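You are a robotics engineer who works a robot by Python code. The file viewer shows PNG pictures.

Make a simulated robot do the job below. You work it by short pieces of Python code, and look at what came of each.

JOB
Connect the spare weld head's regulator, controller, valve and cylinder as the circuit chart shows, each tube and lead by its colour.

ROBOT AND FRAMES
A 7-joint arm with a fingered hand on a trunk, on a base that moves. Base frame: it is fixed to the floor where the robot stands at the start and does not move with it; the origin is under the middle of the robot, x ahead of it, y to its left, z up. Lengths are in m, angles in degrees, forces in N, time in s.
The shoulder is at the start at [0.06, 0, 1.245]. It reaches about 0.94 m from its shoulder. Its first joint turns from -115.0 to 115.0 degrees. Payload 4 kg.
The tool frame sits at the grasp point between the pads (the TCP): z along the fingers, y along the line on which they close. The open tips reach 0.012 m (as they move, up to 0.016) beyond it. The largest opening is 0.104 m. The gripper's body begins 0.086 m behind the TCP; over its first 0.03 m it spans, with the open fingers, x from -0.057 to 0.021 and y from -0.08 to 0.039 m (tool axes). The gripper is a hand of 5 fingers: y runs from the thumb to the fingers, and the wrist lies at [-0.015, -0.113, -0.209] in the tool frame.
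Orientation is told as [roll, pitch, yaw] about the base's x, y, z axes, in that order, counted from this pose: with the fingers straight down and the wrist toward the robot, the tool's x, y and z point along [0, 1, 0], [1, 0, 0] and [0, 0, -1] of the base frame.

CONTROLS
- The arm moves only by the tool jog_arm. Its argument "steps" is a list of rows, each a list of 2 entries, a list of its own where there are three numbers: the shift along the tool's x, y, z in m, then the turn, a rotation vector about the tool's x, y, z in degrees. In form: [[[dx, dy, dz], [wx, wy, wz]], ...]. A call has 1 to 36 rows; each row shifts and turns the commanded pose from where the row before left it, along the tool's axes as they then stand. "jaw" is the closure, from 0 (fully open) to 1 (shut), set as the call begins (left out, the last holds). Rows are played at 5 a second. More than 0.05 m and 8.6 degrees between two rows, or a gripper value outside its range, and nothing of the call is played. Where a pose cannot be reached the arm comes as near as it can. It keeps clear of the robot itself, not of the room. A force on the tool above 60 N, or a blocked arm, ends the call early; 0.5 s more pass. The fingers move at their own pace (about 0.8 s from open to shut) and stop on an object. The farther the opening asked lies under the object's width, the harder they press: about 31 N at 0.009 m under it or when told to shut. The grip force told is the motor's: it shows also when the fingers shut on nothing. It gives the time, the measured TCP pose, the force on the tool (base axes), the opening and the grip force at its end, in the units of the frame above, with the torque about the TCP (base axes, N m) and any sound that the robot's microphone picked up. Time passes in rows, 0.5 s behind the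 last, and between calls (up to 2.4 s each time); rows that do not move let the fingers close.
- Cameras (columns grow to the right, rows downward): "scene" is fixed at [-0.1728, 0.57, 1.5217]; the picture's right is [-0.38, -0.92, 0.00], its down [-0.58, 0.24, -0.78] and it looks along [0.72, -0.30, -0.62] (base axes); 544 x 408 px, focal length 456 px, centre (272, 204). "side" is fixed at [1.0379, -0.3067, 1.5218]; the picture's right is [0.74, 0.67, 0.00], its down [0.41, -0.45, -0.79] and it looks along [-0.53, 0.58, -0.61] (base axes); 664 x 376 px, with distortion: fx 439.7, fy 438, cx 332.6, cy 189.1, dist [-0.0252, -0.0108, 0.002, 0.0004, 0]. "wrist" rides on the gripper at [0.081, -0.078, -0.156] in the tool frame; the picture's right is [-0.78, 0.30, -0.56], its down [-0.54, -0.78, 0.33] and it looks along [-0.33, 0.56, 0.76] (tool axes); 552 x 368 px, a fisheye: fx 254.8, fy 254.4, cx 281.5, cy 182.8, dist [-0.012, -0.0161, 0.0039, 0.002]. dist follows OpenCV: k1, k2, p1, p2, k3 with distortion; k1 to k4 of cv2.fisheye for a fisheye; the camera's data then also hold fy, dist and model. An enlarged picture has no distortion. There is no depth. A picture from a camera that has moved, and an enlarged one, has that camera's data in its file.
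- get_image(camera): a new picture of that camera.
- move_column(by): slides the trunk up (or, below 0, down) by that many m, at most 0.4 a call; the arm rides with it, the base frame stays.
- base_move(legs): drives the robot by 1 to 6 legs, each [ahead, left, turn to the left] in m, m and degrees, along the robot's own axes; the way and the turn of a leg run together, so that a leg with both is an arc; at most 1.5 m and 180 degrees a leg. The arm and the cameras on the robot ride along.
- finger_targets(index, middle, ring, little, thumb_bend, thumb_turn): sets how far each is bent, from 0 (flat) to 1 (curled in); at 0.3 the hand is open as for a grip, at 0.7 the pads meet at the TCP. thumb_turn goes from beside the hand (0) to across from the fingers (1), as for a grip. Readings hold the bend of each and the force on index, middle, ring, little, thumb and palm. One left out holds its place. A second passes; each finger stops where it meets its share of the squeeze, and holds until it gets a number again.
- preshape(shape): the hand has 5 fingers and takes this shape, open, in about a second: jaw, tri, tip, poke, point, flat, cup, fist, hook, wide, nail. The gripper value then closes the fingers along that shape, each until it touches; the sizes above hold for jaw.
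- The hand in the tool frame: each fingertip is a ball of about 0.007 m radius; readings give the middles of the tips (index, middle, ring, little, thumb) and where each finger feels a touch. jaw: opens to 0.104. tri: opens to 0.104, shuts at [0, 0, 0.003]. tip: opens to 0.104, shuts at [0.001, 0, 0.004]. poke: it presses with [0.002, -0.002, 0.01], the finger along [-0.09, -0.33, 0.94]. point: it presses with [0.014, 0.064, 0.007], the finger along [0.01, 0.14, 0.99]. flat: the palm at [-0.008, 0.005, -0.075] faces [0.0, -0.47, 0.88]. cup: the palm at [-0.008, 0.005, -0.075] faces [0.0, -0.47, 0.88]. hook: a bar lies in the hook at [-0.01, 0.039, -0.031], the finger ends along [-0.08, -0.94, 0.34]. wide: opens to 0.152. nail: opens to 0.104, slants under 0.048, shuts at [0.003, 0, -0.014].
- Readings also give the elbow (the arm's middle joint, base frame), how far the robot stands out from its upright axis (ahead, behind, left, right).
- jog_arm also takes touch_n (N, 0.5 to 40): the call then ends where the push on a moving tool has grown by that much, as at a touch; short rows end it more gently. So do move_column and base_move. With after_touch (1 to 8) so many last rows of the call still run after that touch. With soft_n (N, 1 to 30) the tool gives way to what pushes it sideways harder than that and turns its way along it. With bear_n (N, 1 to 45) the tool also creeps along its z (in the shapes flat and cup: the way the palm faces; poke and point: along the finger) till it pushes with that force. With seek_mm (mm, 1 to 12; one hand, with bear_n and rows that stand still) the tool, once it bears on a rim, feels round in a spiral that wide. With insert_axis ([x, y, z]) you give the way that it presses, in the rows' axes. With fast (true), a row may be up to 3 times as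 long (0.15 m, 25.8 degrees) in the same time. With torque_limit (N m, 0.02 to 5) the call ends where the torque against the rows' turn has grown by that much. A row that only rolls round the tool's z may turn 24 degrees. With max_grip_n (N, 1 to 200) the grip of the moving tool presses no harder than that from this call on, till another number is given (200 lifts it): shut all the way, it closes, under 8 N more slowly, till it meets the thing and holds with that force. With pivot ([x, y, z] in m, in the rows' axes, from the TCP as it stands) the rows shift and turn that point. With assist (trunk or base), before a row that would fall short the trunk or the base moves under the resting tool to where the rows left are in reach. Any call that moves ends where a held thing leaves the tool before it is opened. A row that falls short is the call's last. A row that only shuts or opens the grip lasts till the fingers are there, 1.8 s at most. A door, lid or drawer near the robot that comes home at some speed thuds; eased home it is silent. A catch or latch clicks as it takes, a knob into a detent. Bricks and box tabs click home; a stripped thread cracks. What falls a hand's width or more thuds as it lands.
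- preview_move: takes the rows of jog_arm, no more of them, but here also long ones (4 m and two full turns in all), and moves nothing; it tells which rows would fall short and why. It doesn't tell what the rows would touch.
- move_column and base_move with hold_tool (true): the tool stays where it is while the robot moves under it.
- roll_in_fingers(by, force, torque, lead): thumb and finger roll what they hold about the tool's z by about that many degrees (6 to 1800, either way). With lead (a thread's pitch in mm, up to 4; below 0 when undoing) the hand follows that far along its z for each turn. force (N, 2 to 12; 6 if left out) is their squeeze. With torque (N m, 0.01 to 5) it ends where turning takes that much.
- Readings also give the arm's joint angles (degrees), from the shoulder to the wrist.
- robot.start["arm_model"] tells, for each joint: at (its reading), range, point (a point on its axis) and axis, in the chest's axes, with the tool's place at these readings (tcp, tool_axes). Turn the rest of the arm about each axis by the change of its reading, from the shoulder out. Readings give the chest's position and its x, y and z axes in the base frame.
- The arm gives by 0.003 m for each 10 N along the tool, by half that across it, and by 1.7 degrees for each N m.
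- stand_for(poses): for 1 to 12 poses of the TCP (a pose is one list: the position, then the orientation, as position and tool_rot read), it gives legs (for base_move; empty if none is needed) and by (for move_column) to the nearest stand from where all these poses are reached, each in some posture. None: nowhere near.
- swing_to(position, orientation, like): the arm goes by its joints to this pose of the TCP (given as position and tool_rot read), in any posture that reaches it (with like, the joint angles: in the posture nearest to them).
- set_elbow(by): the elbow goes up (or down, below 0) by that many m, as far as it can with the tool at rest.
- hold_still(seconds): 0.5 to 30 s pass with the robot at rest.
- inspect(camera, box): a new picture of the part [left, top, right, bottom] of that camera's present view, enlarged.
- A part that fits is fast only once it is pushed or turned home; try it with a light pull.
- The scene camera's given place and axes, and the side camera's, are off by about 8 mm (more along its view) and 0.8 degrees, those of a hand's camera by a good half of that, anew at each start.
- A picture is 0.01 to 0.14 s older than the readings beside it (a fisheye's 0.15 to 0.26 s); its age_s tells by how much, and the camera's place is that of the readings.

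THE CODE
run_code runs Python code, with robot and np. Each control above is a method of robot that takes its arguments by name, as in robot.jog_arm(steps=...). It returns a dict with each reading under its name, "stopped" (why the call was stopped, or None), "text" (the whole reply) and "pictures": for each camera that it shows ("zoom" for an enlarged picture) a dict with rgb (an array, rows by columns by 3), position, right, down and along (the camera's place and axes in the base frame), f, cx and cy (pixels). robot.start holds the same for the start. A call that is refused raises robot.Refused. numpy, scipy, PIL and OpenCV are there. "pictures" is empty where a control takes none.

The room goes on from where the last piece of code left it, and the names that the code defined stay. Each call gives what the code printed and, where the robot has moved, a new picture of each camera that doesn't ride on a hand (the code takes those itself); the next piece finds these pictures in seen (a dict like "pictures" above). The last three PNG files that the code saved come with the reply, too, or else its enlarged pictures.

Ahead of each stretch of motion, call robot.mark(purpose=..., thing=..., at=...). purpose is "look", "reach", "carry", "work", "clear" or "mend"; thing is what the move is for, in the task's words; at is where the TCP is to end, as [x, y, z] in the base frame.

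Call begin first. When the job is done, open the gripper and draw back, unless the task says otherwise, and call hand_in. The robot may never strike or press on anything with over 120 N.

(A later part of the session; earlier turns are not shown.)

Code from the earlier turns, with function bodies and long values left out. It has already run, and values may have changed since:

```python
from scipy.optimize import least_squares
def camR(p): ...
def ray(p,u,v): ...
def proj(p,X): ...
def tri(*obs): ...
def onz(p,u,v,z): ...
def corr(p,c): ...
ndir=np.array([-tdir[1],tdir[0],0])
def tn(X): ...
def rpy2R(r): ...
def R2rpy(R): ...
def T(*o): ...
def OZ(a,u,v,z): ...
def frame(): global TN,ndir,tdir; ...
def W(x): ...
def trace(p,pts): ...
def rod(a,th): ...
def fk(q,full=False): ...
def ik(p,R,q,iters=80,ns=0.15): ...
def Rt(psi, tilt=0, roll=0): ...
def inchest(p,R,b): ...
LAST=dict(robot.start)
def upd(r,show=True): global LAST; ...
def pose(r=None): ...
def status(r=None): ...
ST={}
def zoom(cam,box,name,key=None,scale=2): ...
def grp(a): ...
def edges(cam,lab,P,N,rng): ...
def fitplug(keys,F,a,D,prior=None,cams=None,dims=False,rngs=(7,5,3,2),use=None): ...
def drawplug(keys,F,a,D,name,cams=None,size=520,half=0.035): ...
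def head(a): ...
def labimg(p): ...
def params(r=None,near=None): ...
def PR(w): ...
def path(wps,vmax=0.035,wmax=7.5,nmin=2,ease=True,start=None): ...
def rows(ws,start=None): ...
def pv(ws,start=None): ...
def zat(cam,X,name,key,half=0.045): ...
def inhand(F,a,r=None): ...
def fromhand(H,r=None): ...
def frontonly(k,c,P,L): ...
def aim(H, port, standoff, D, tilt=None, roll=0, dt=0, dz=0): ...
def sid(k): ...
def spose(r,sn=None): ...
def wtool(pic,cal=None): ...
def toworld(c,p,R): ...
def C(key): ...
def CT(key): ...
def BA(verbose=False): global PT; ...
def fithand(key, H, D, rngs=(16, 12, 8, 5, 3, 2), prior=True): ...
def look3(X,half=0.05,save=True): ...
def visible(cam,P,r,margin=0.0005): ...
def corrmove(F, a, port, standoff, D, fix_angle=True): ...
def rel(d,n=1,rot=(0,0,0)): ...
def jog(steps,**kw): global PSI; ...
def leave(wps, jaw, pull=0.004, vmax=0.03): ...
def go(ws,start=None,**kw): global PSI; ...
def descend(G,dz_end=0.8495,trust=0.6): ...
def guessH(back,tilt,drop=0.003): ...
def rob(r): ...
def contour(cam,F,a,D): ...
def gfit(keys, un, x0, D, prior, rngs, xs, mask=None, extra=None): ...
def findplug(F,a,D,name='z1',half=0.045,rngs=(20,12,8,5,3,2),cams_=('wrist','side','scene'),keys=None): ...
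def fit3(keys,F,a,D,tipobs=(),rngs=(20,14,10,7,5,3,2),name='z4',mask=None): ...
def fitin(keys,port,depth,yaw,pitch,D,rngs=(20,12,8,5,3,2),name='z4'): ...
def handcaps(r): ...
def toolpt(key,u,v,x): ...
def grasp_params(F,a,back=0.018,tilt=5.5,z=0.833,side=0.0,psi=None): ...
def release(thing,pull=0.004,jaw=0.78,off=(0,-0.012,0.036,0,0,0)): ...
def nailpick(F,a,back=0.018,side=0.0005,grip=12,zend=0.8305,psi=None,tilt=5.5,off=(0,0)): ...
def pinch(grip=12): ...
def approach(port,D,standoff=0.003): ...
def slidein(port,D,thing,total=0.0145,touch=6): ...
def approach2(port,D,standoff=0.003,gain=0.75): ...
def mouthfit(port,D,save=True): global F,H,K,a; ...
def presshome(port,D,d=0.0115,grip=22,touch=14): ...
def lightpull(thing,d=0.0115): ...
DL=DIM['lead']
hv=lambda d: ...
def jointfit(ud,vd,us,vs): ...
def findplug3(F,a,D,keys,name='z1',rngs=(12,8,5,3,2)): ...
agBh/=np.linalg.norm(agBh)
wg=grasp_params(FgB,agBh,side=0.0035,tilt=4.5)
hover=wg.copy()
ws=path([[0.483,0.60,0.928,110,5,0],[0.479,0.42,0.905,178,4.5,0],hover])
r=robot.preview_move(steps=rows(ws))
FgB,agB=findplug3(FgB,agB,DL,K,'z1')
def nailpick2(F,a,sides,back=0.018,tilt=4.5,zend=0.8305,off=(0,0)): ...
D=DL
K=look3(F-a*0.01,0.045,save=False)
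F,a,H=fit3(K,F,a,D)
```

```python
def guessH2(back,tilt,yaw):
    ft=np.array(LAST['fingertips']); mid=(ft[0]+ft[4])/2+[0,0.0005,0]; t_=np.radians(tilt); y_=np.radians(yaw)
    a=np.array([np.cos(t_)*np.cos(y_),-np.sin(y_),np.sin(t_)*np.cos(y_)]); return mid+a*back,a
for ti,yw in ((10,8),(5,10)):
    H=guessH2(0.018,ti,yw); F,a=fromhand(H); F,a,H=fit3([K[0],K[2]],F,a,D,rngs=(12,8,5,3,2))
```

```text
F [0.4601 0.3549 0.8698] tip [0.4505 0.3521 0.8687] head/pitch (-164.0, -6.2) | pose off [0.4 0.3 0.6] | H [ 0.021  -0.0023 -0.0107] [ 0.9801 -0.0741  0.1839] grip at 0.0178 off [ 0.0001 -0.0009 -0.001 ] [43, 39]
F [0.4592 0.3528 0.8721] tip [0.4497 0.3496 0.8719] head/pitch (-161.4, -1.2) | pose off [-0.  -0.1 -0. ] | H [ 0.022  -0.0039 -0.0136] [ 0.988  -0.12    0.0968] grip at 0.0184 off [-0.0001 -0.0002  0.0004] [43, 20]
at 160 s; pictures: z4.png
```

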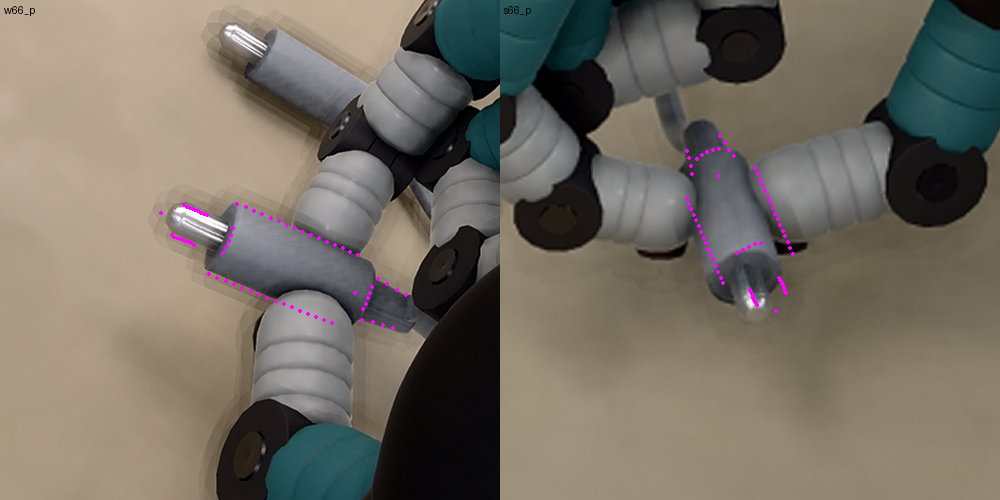

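```python
H=guessH2(0.018,10,8); F,a=fromhand(H); F,a,H=fit3([K[0],K[2]],F,a,D,rngs=(12,8,5,3,2),name=None)
wa=aim(H,'HEAD',0.013,D); wa[3]=87.5; print(wa)
ws=path([[0.38,0.385,0.90,183,6,0],[0.17,0.44,0.915,155,8,0],[0.02,0.50,0.91,122,9,0],[0.09,0.60,0.89,95,10,0],[wa[0]-0.002,wa[1]-0.018,wa[2]+0.004,wa[3]+1,wa[4],0],wa],vmax=0.034)
print(len(ws)); r=robot.preview_move(steps=rows(ws)); print(r['text'].split('\n')[0])
if 'every row' in r['text']:
    go(ws)
    F,a=fromhand(H); K=look3(PT['HEAD']-ndir*0.022,0.05,save=True); F,a,H=fit3(K,F,a,D)
```

```text
F [0.4601 0.3549 0.8698] tip [0.4505 0.3521 0.8687] head/pitch (-163.9, -6.3) | pose off [0.4 0.4 0.6] | H [ 0.021  -0.0024 -0.0107] [ 0.9798 -0.0752  0.1852] grip at 0.0177 off [ 0.0001 -0.0009 -0.001 ] [39, 39]
[ 0.1182  0.6585  0.8707 87.5    10.7063  0.    ]
24
every row is in reach
t=166.2 stopped None | tcp(t,n,z) [0.1175 0.6567 0.8737] xhead 87.7 zaxis [ 0.004  0.191 -0.982] | F(tn) [0.1 0.1 0.4] gap 0.0058 grip 11.5 ff [10.1, 0.1, 0.1, 0.0, 10.0, 0.0] | q [-38.0, 65.2, 17.2, 67.6, 120.0, -68.5, -34.1] chest z 1.1548 {}
    err mm/deg [-0.7 -1.7  3.   0.2  0.3  0.2] tips [0.0033, 0.0087, -0.0145] [0.003, -0.0127, -0.0151] [[0.0038, 0.0042, -0.0138], None, None, None, [0.0038, -0.0082, -0.015]]
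F [0.1152 0.6758 0.8885] tip [0.1147 0.6858 0.8893] head/pitch (93.1, 4.1) | pose off [-0.3  0.  -0.4] | H [ 0.0215 -0.0027 -0.0113] [ 0.9884 -0.0931  0.1202] grip at 0.0187 off [ 0.0001 -0.0005 -0.0013] [39, 0, 8]
at 166 s; pictures: scene, side, z2.png, z3.png, z4.png
```

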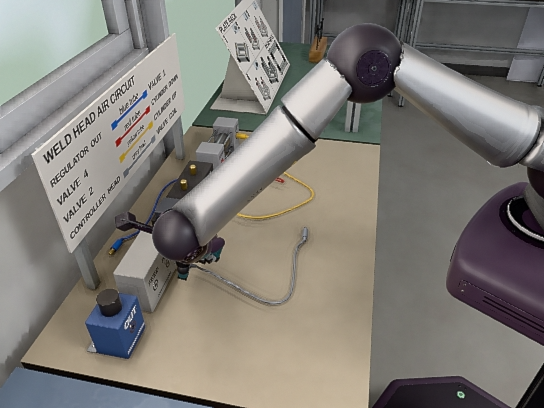

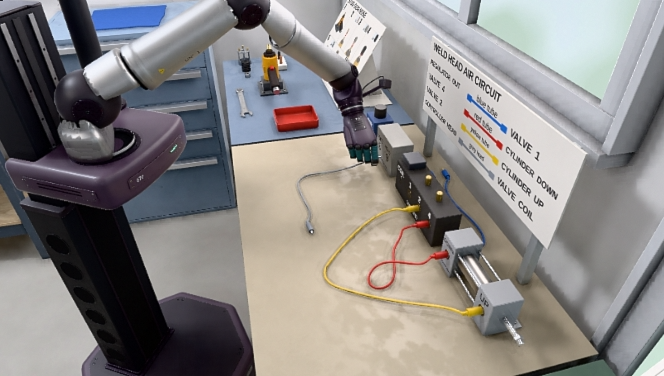

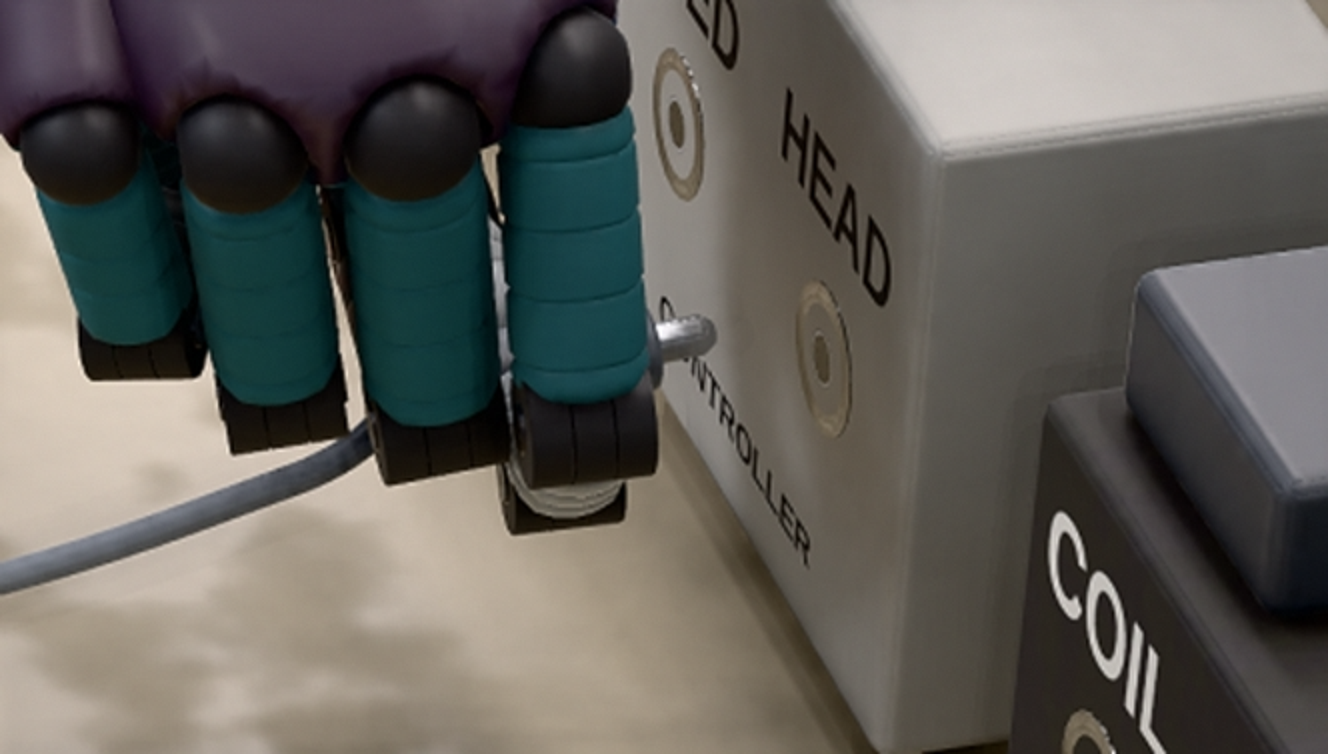

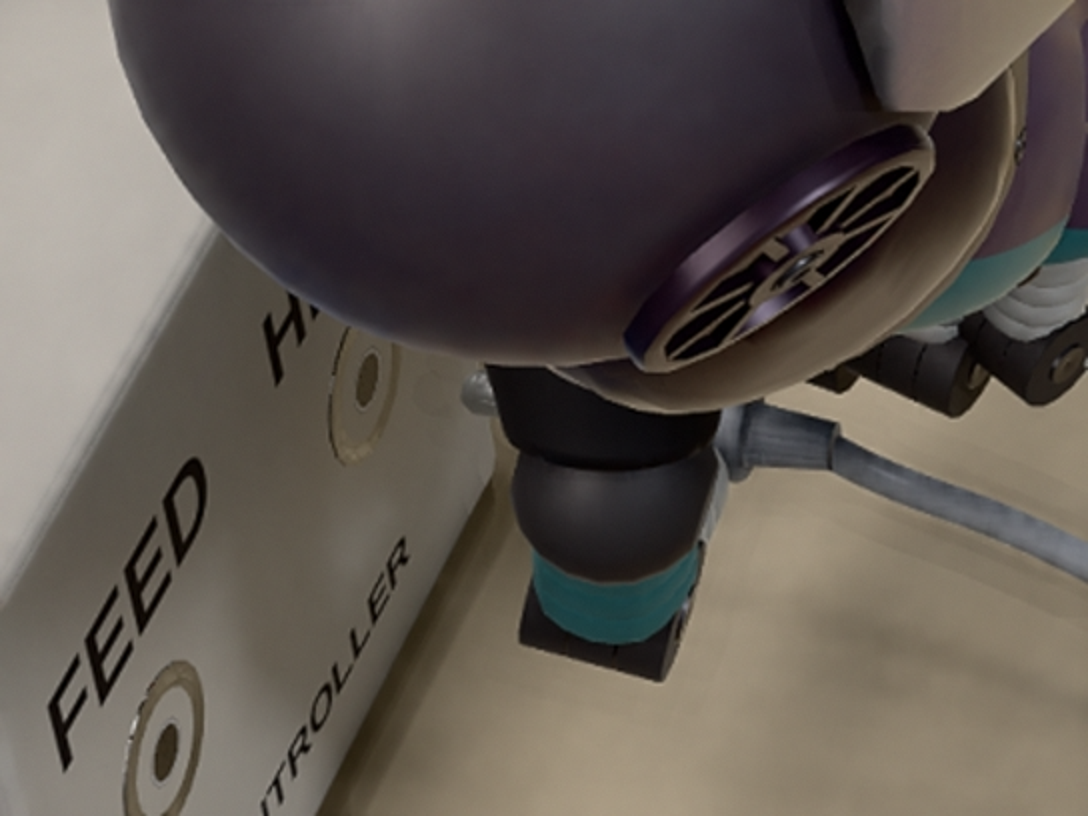

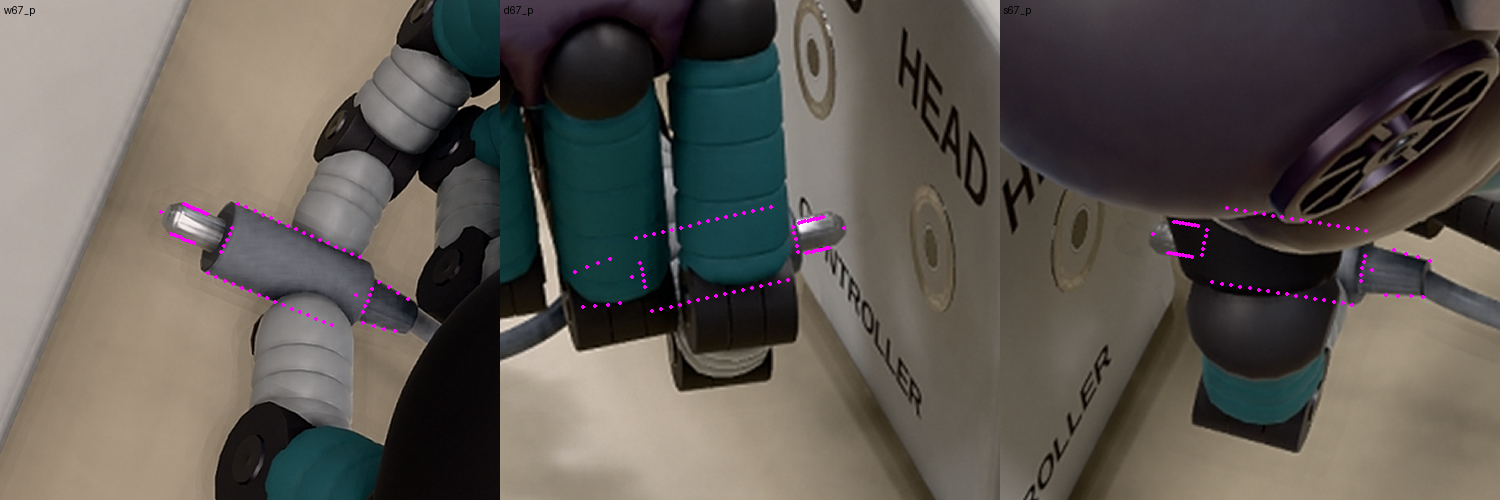

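```python
X,res=tri((C(K[1]),709/2,332/2),(C(K[2]),471/2,392/2)); print(tn(X),res)
Xp,res=tri((C(K[1]),822/2,358/2),(C(K[2]),367/2,378/2)); print('port',tn(Xp),res,tn(PT['HEAD']))
F,a,H=fit3(K,F,a,D,tipobs=[(1,709,332),(2,471,392)],rngs=(7,5,3,2))
```

```text
[0.1141 0.6851 0.8893] [0.0002, 0.0002]
port [0.1174 0.7    0.8852] [0.0, 0.0] [0.1172 0.7003 0.8851]
F [0.1146 0.6759 0.8889] tip [0.1141 0.6859 0.8895] head/pitch (92.9, 3.2) | pose off [-0.8  0.1 -0.3] | H [ 0.0216 -0.0029 -0.0116] [ 0.9866 -0.0904  0.1358] grip at 0.0187 off [ 0.0001 -0.0003 -0.0007] [37, 0, 8]
at 166 s; pictures: z4.png
```

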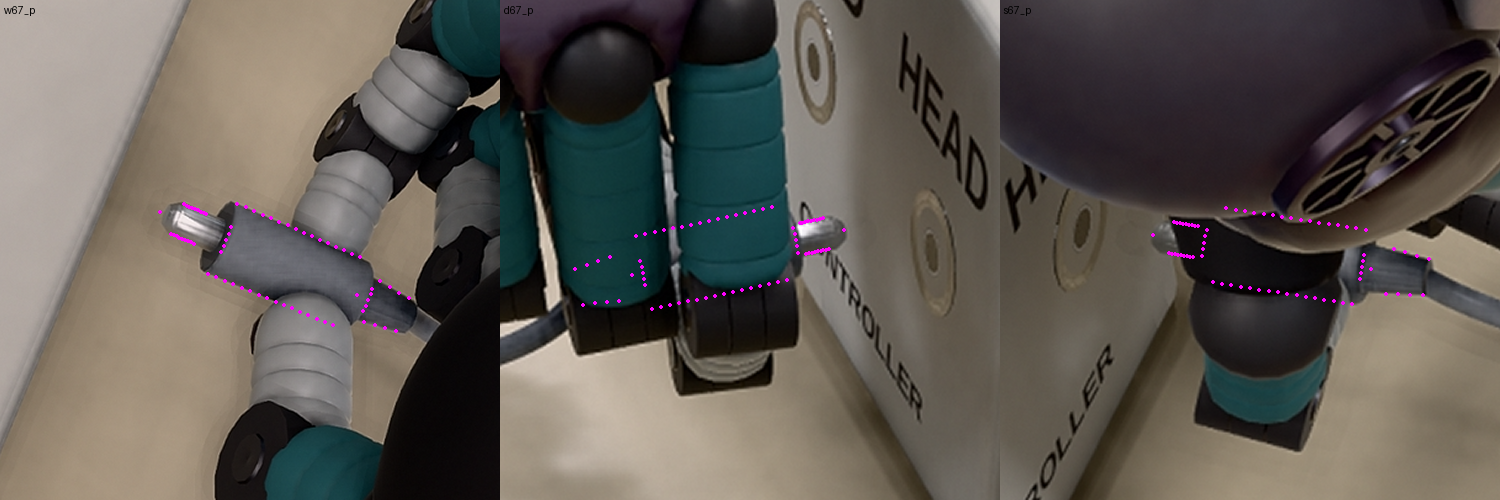

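```python
approach2('HEAD',D,gain=0.6); mouthfit('HEAD',D)
```

```text
to [ 0.1196  0.6674  0.8707 85.9852  8.44    0.2   ]
t=167.2 stopped None | tcp(t,n,z) [0.1203 0.6692 0.8682] xhead 86.1 zaxis [ 0.008  0.142 -0.99 ] | F(tn) [ 0.5  0.6 -0.8] gap 0.0058 grip 11.9 ff [9.9, 0.1, 0.0, 0.1, 10.0, 0.0] | q [-37.7, 68.5, 18.1, 60.7, 122.0, -72.6, -38.5] chest z 1.1548 {}
    err mm/deg [ 0.7  1.8 -2.5  0.1 -0.2 -0.1] tips [0.0033, 0.0087, -0.0145] [0.003, -0.0127, -0.0151] [[0.0038, 0.0042, -0.0129], None, None, None, [0.004, -0.0078, -0.0154]]
F [0.1194 0.6886 0.8816] tip [0.1192 0.6986 0.8815] head/pitch (90.6, -0.7) | pose off [ 0. -0. -0.] | H [ 0.0211 -0.0023 -0.0105] [ 0.9849 -0.0787  0.1543] grip at 0.0184 off [ 0.0002 -0.0006 -0.0014] [21, 0, 8]
at 167 s; pictures: scene, side, z2.png, z3.png, z4.png
```

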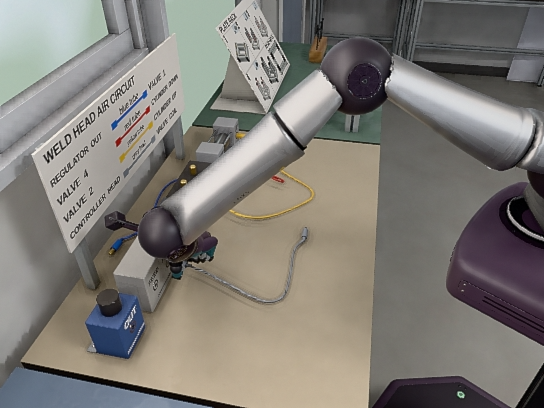

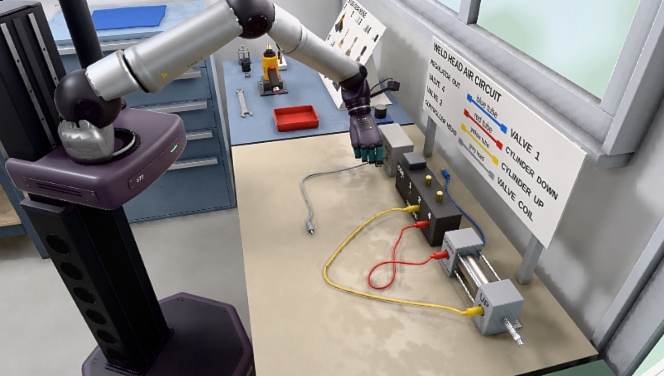

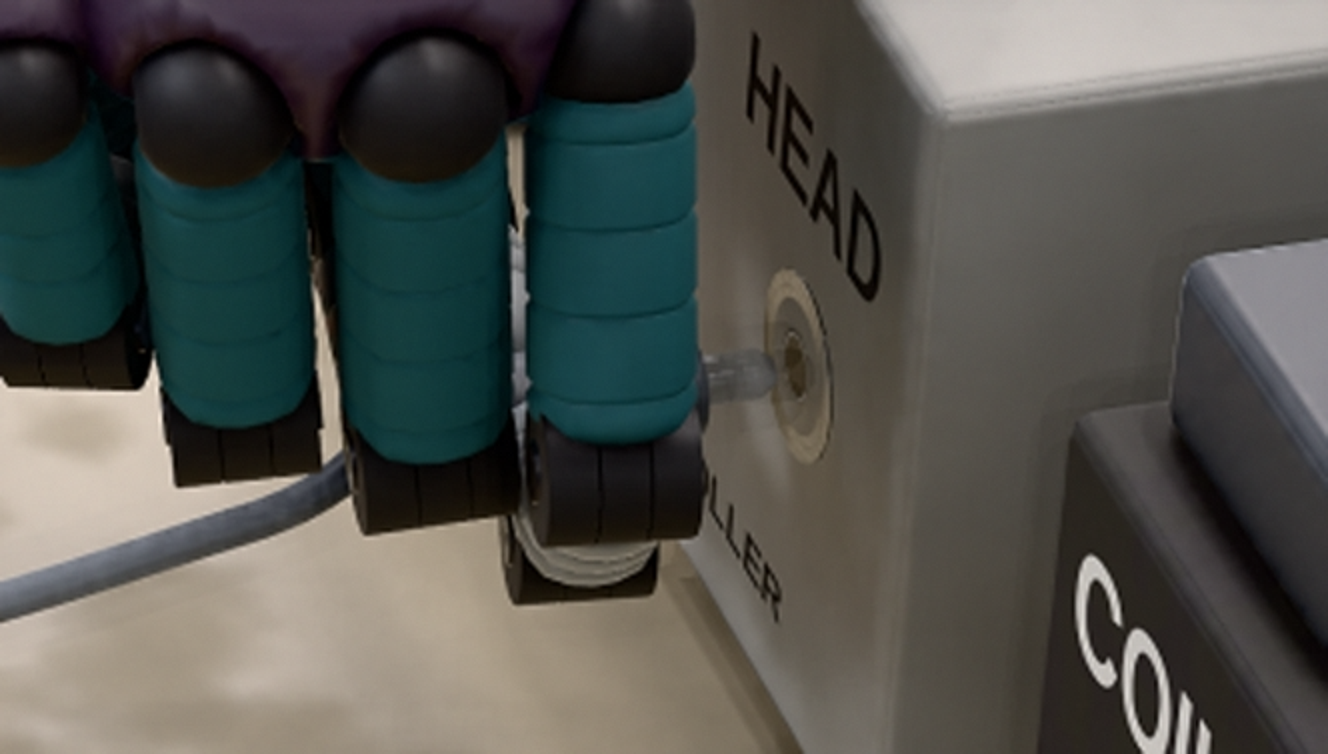

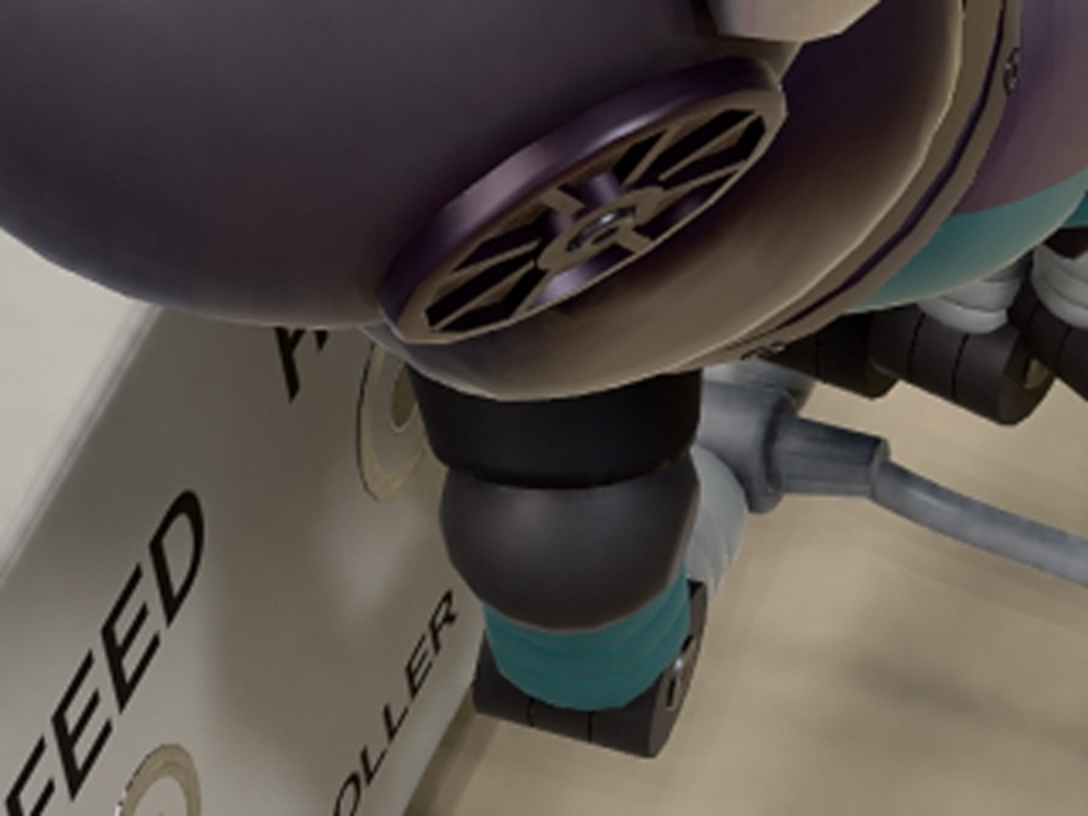

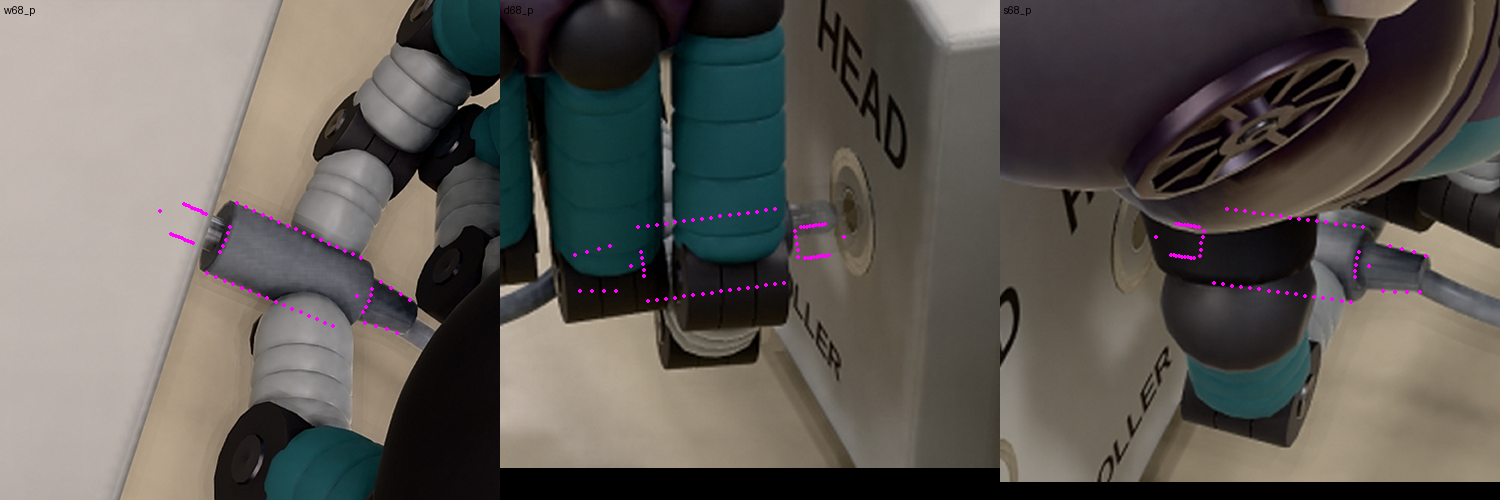

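```python
Hprev=(np.array([0.0216,-0.0029,-0.0116]),np.array([0.9866,-0.0904,0.1358]))
F,a=fromhand(Hprev); print(tn(F+a*0.01),head(a))
F,a,H=fit3(K,F+np.array([0,0,0.002]),a,D,tipobs=[(1,770,372)],rngs=(7,5,3,2),mask=lambda k,P:P@ndir<PT['HEAD']@ndir-(0.012 if k[0]=='w' else 0.001))
# check: rigid plug through the side-view tip and the scene-view tail
def rs(x):
    tip=W(x); return np.r_[proj(C(K[1]),tip-a*0.001)-np.array([770,372])/2,proj(C(K[2]),tip-a*0.046)-np.array([880,468])/2]
s=least_squares(rs,tn(F+a*0.01)); print(s.x,s.fun)
def rs0(x):
    a0=hv(92.9)+[0,0,0.056]; tip=W(x); return np.r_[proj(C('d67_p'),tip-a0*0.001)-np.array([709,332])/2,proj(C('s67_p'),tip-a0*0.046)-np.array([836,447])/2]
s=least_squares(rs0,tn(F+a*0.01)); print('same method, previous pictures',s.x,s.fun)
```

```text
[0.1186 0.699  0.8828] (91.3, 0.4)
F [0.1182 0.6885 0.8841] tip [0.1176 0.6984 0.8849] head/pitch (93.4, 4.5) | pose off [-0.2 -0.4  0.4] | H [ 0.0215 -0.0033 -0.0125] [ 0.9899 -0.1268  0.0631] grip at 0.0186 off [ 0.     -0.0005 -0.0011] [22, 0, 11]
[0.1173 0.6987 0.8851] [ 2.8588 -1.449   2.5287  1.4252]
same method, previous pictures [0.114  0.6864 0.8895] [ 0.4141 -0.2046  0.3683  0.2027]
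at 167 s; pictures: z4.png
```

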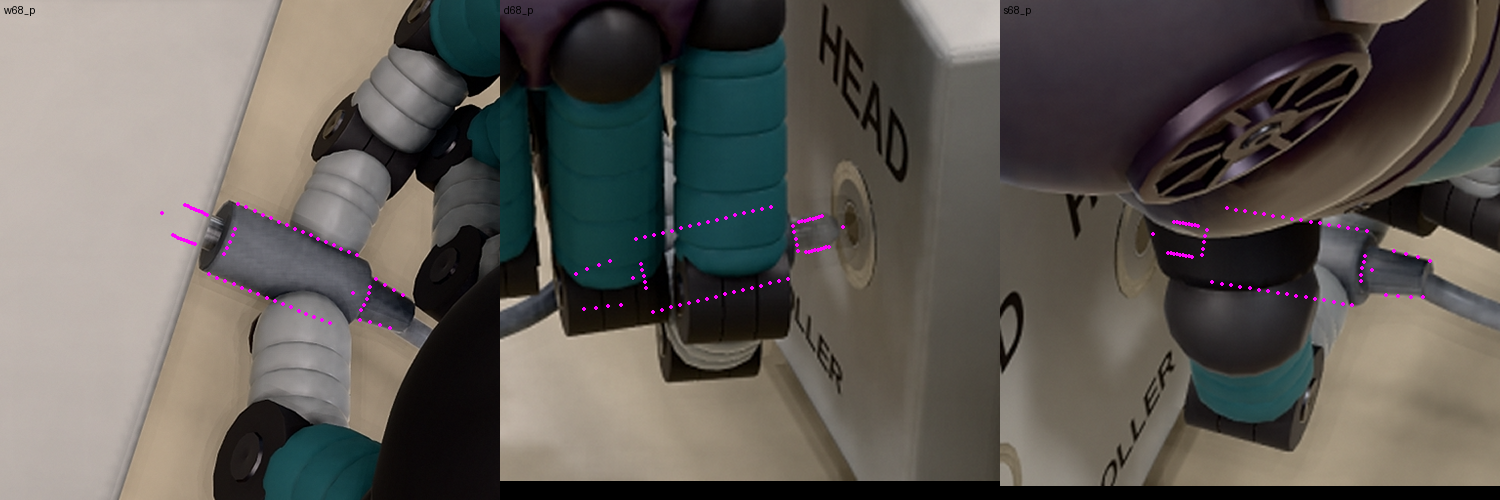

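```python
F,a=fromhand(Hprev); H=Hprev
s=least_squares(rs,tn(F+a*0.01)); print(s.x,s.fun)
F=W(s.x)-a*0.01
drawplug(K,F,a,D,'z4',size=600,half=0.035)
print(tn(fromhand(Hprev,ST['w67_p'])[0]), tn(fromhand(Hprev)[0]), tn(spose(ST['w67_p'])[0]), tn(spose(LAST)[0]), params(ST['w67_p']), params())
```

```text
[0.1169 0.6983 0.8844] [ 0.134  -0.068   0.118   0.0665]
[0.1154 0.6758 0.8892] [0.1188 0.689  0.8828] [0.1167 0.6568 0.8734] [0.1201 0.6688 0.8686] [ 0.1175  0.6567  0.8737 87.7252 11.      0.2   ] [ 0.1203  0.6692  0.8682 86.1252  8.2     0.1   ]
at 167 s; pictures: z4.png
```

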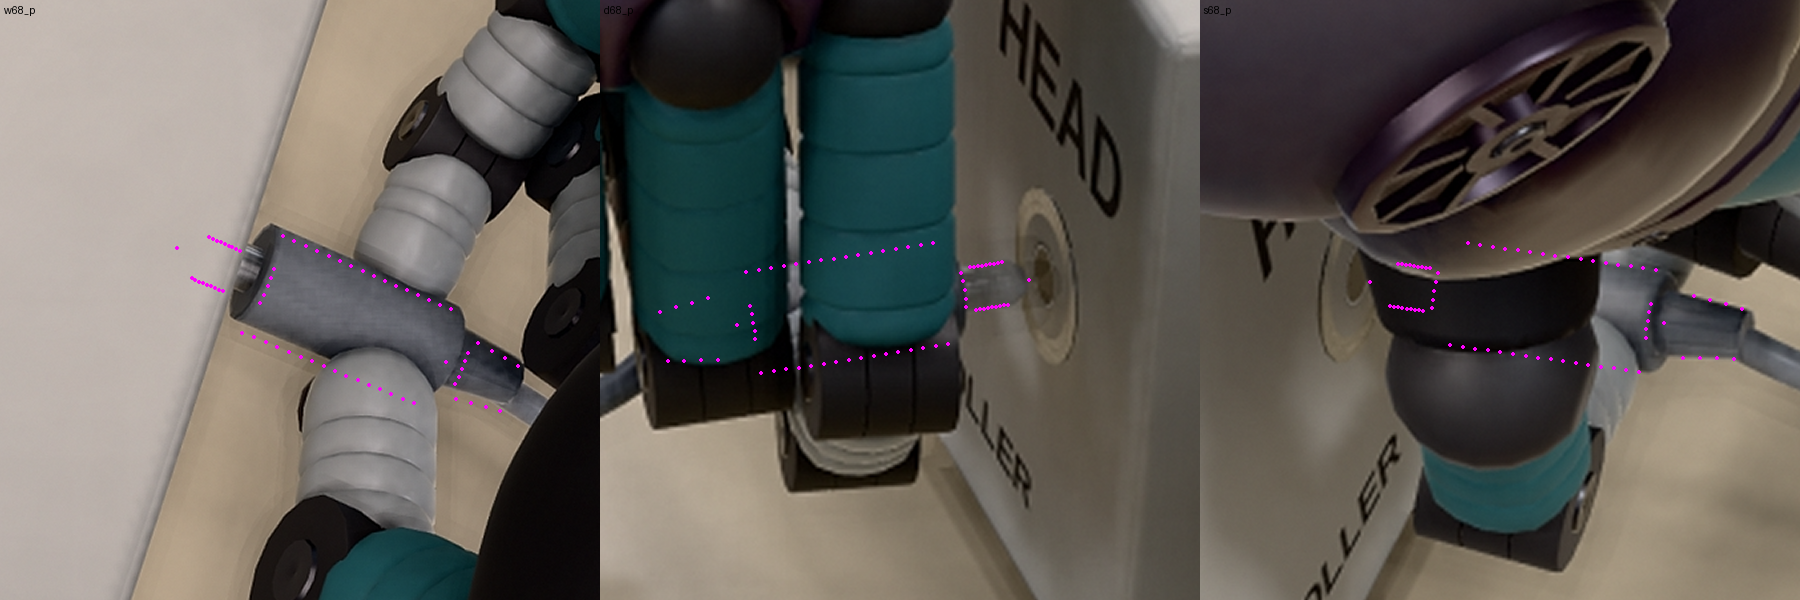

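```python
r,dep=slidein('HEAD',D,'grey lead plug into CONTROLLER HEAD',total=0.0115,touch=5)
K=look3(PT['HEAD']-ndir*0.015,0.04)
```

```text
gap 0.0019272652659100276 first [0.0003 0.0029 0.0006] rest [-0.0005  0.0105  0.0003]
t=169.1 stopped stopped in row 7: the force on the tool changed by as much as was asked; the commanded pose now lies on the row's line, as far along as the tool got | tcp(t,n,z) [0.1194 0.6739 0.8692] xhead 86.0 zaxis [ 0.007  0.148 -0.989] | F(tn) [-0.2 -2.1 -0.6] gap 0.0058 grip 12.1 ff [10.4, 0.0, 0.0, 0.0, 10.0, 0.1] | q [-37.7, 69.3, 18.2, 58.9, 122.0, -73.1, -39.4] chest z 1.1548 {}
    tips [0.0033, 0.0087, -0.0145] [0.003, -0.0127, -0.0151] ['touch: [[0.0042, 0.0041, -0.0146], -, -, -, [0.0037, -0.0065, -0.0155]]']
depth about 2.9 mm
at 169 s; pictures: scene, side, z1.png, z2.png, z3.png
```

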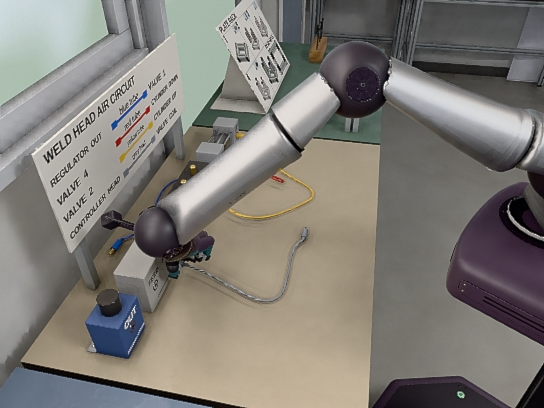

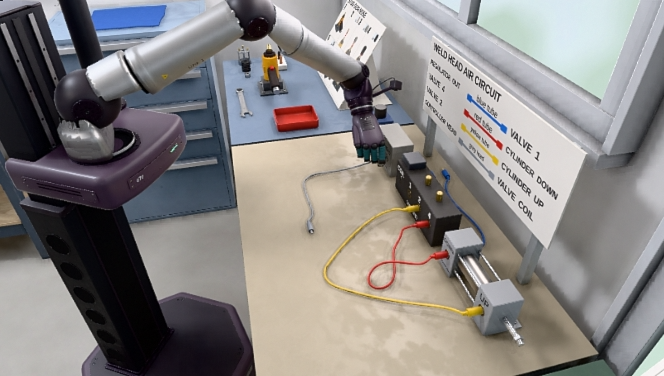

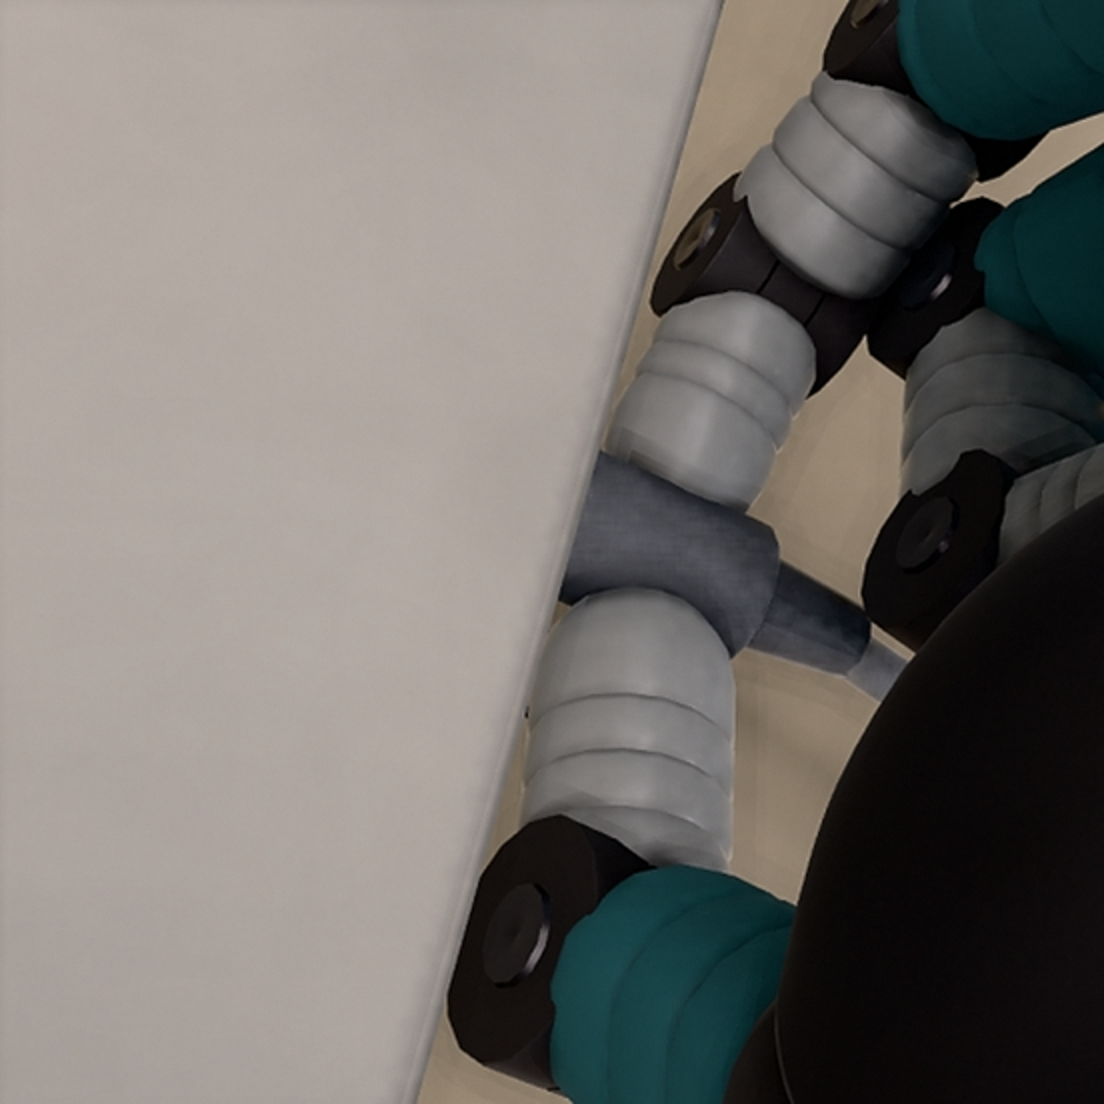

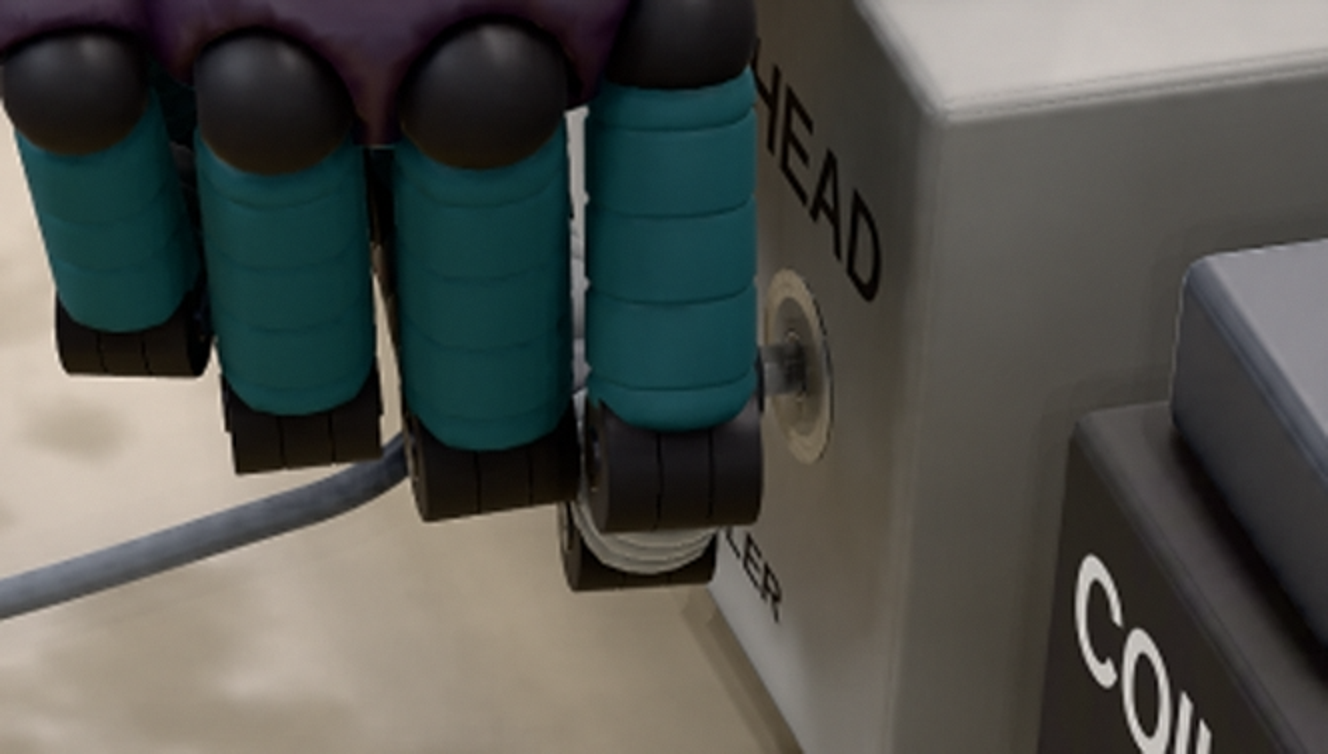

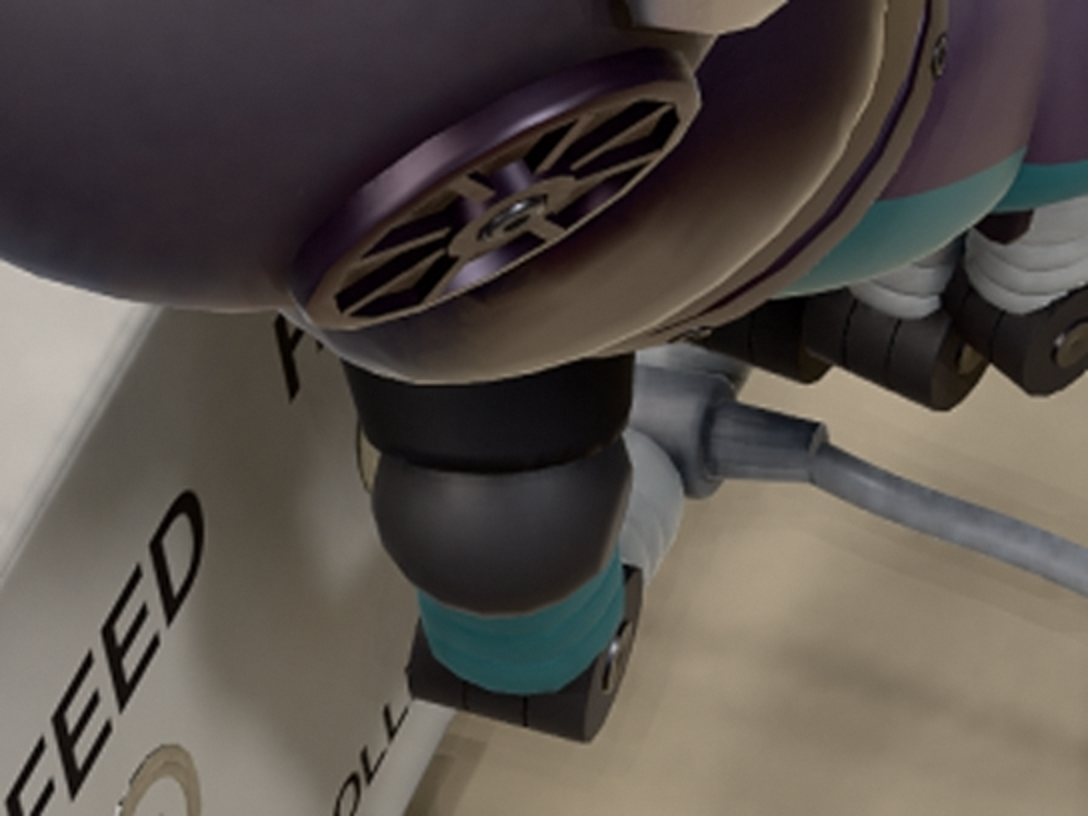

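```python
robot.mark(purpose='work',thing='press grey plug home in CONTROLLER HEAD',at=W(params()[:3]+[0,0.0055,0]).round(3).tolist())
r=presshome('HEAD',D,d=0.0115)
K=look3(PT['HEAD']-ndir*0.015,0.04)
```

```text
t=171.4 stopped stopped in row 7: the force on the tool changed by as much as was asked; the commanded pose now lies on the row's line, as far along as the tool got | tcp(t,n,z) [0.1218 0.678  0.8693] xhead 85.7 zaxis [ 0.012  0.142 -0.99 ] | F(tn) [ 0.8 -6.   0.4] gap 0.0046 grip 21.9 ff [20.5, 0.0, 0.0, 0.0, 20.7, 0.1] | q [-37.7, 70.2, 18.4, 57.0, 122.0, -74.0, -40.3] chest z 1.1548 {}
    tips [0.0033, 0.0087, -0.0145] [0.0018, -0.0106, -0.0156] ['touch: [[0.003, 0.0042, -0.0134], -, -, -, [0.0007, -0.0061, -0.0147]]']
at 171 s; pictures: scene, side, z1.png, z2.png, z3.png
```

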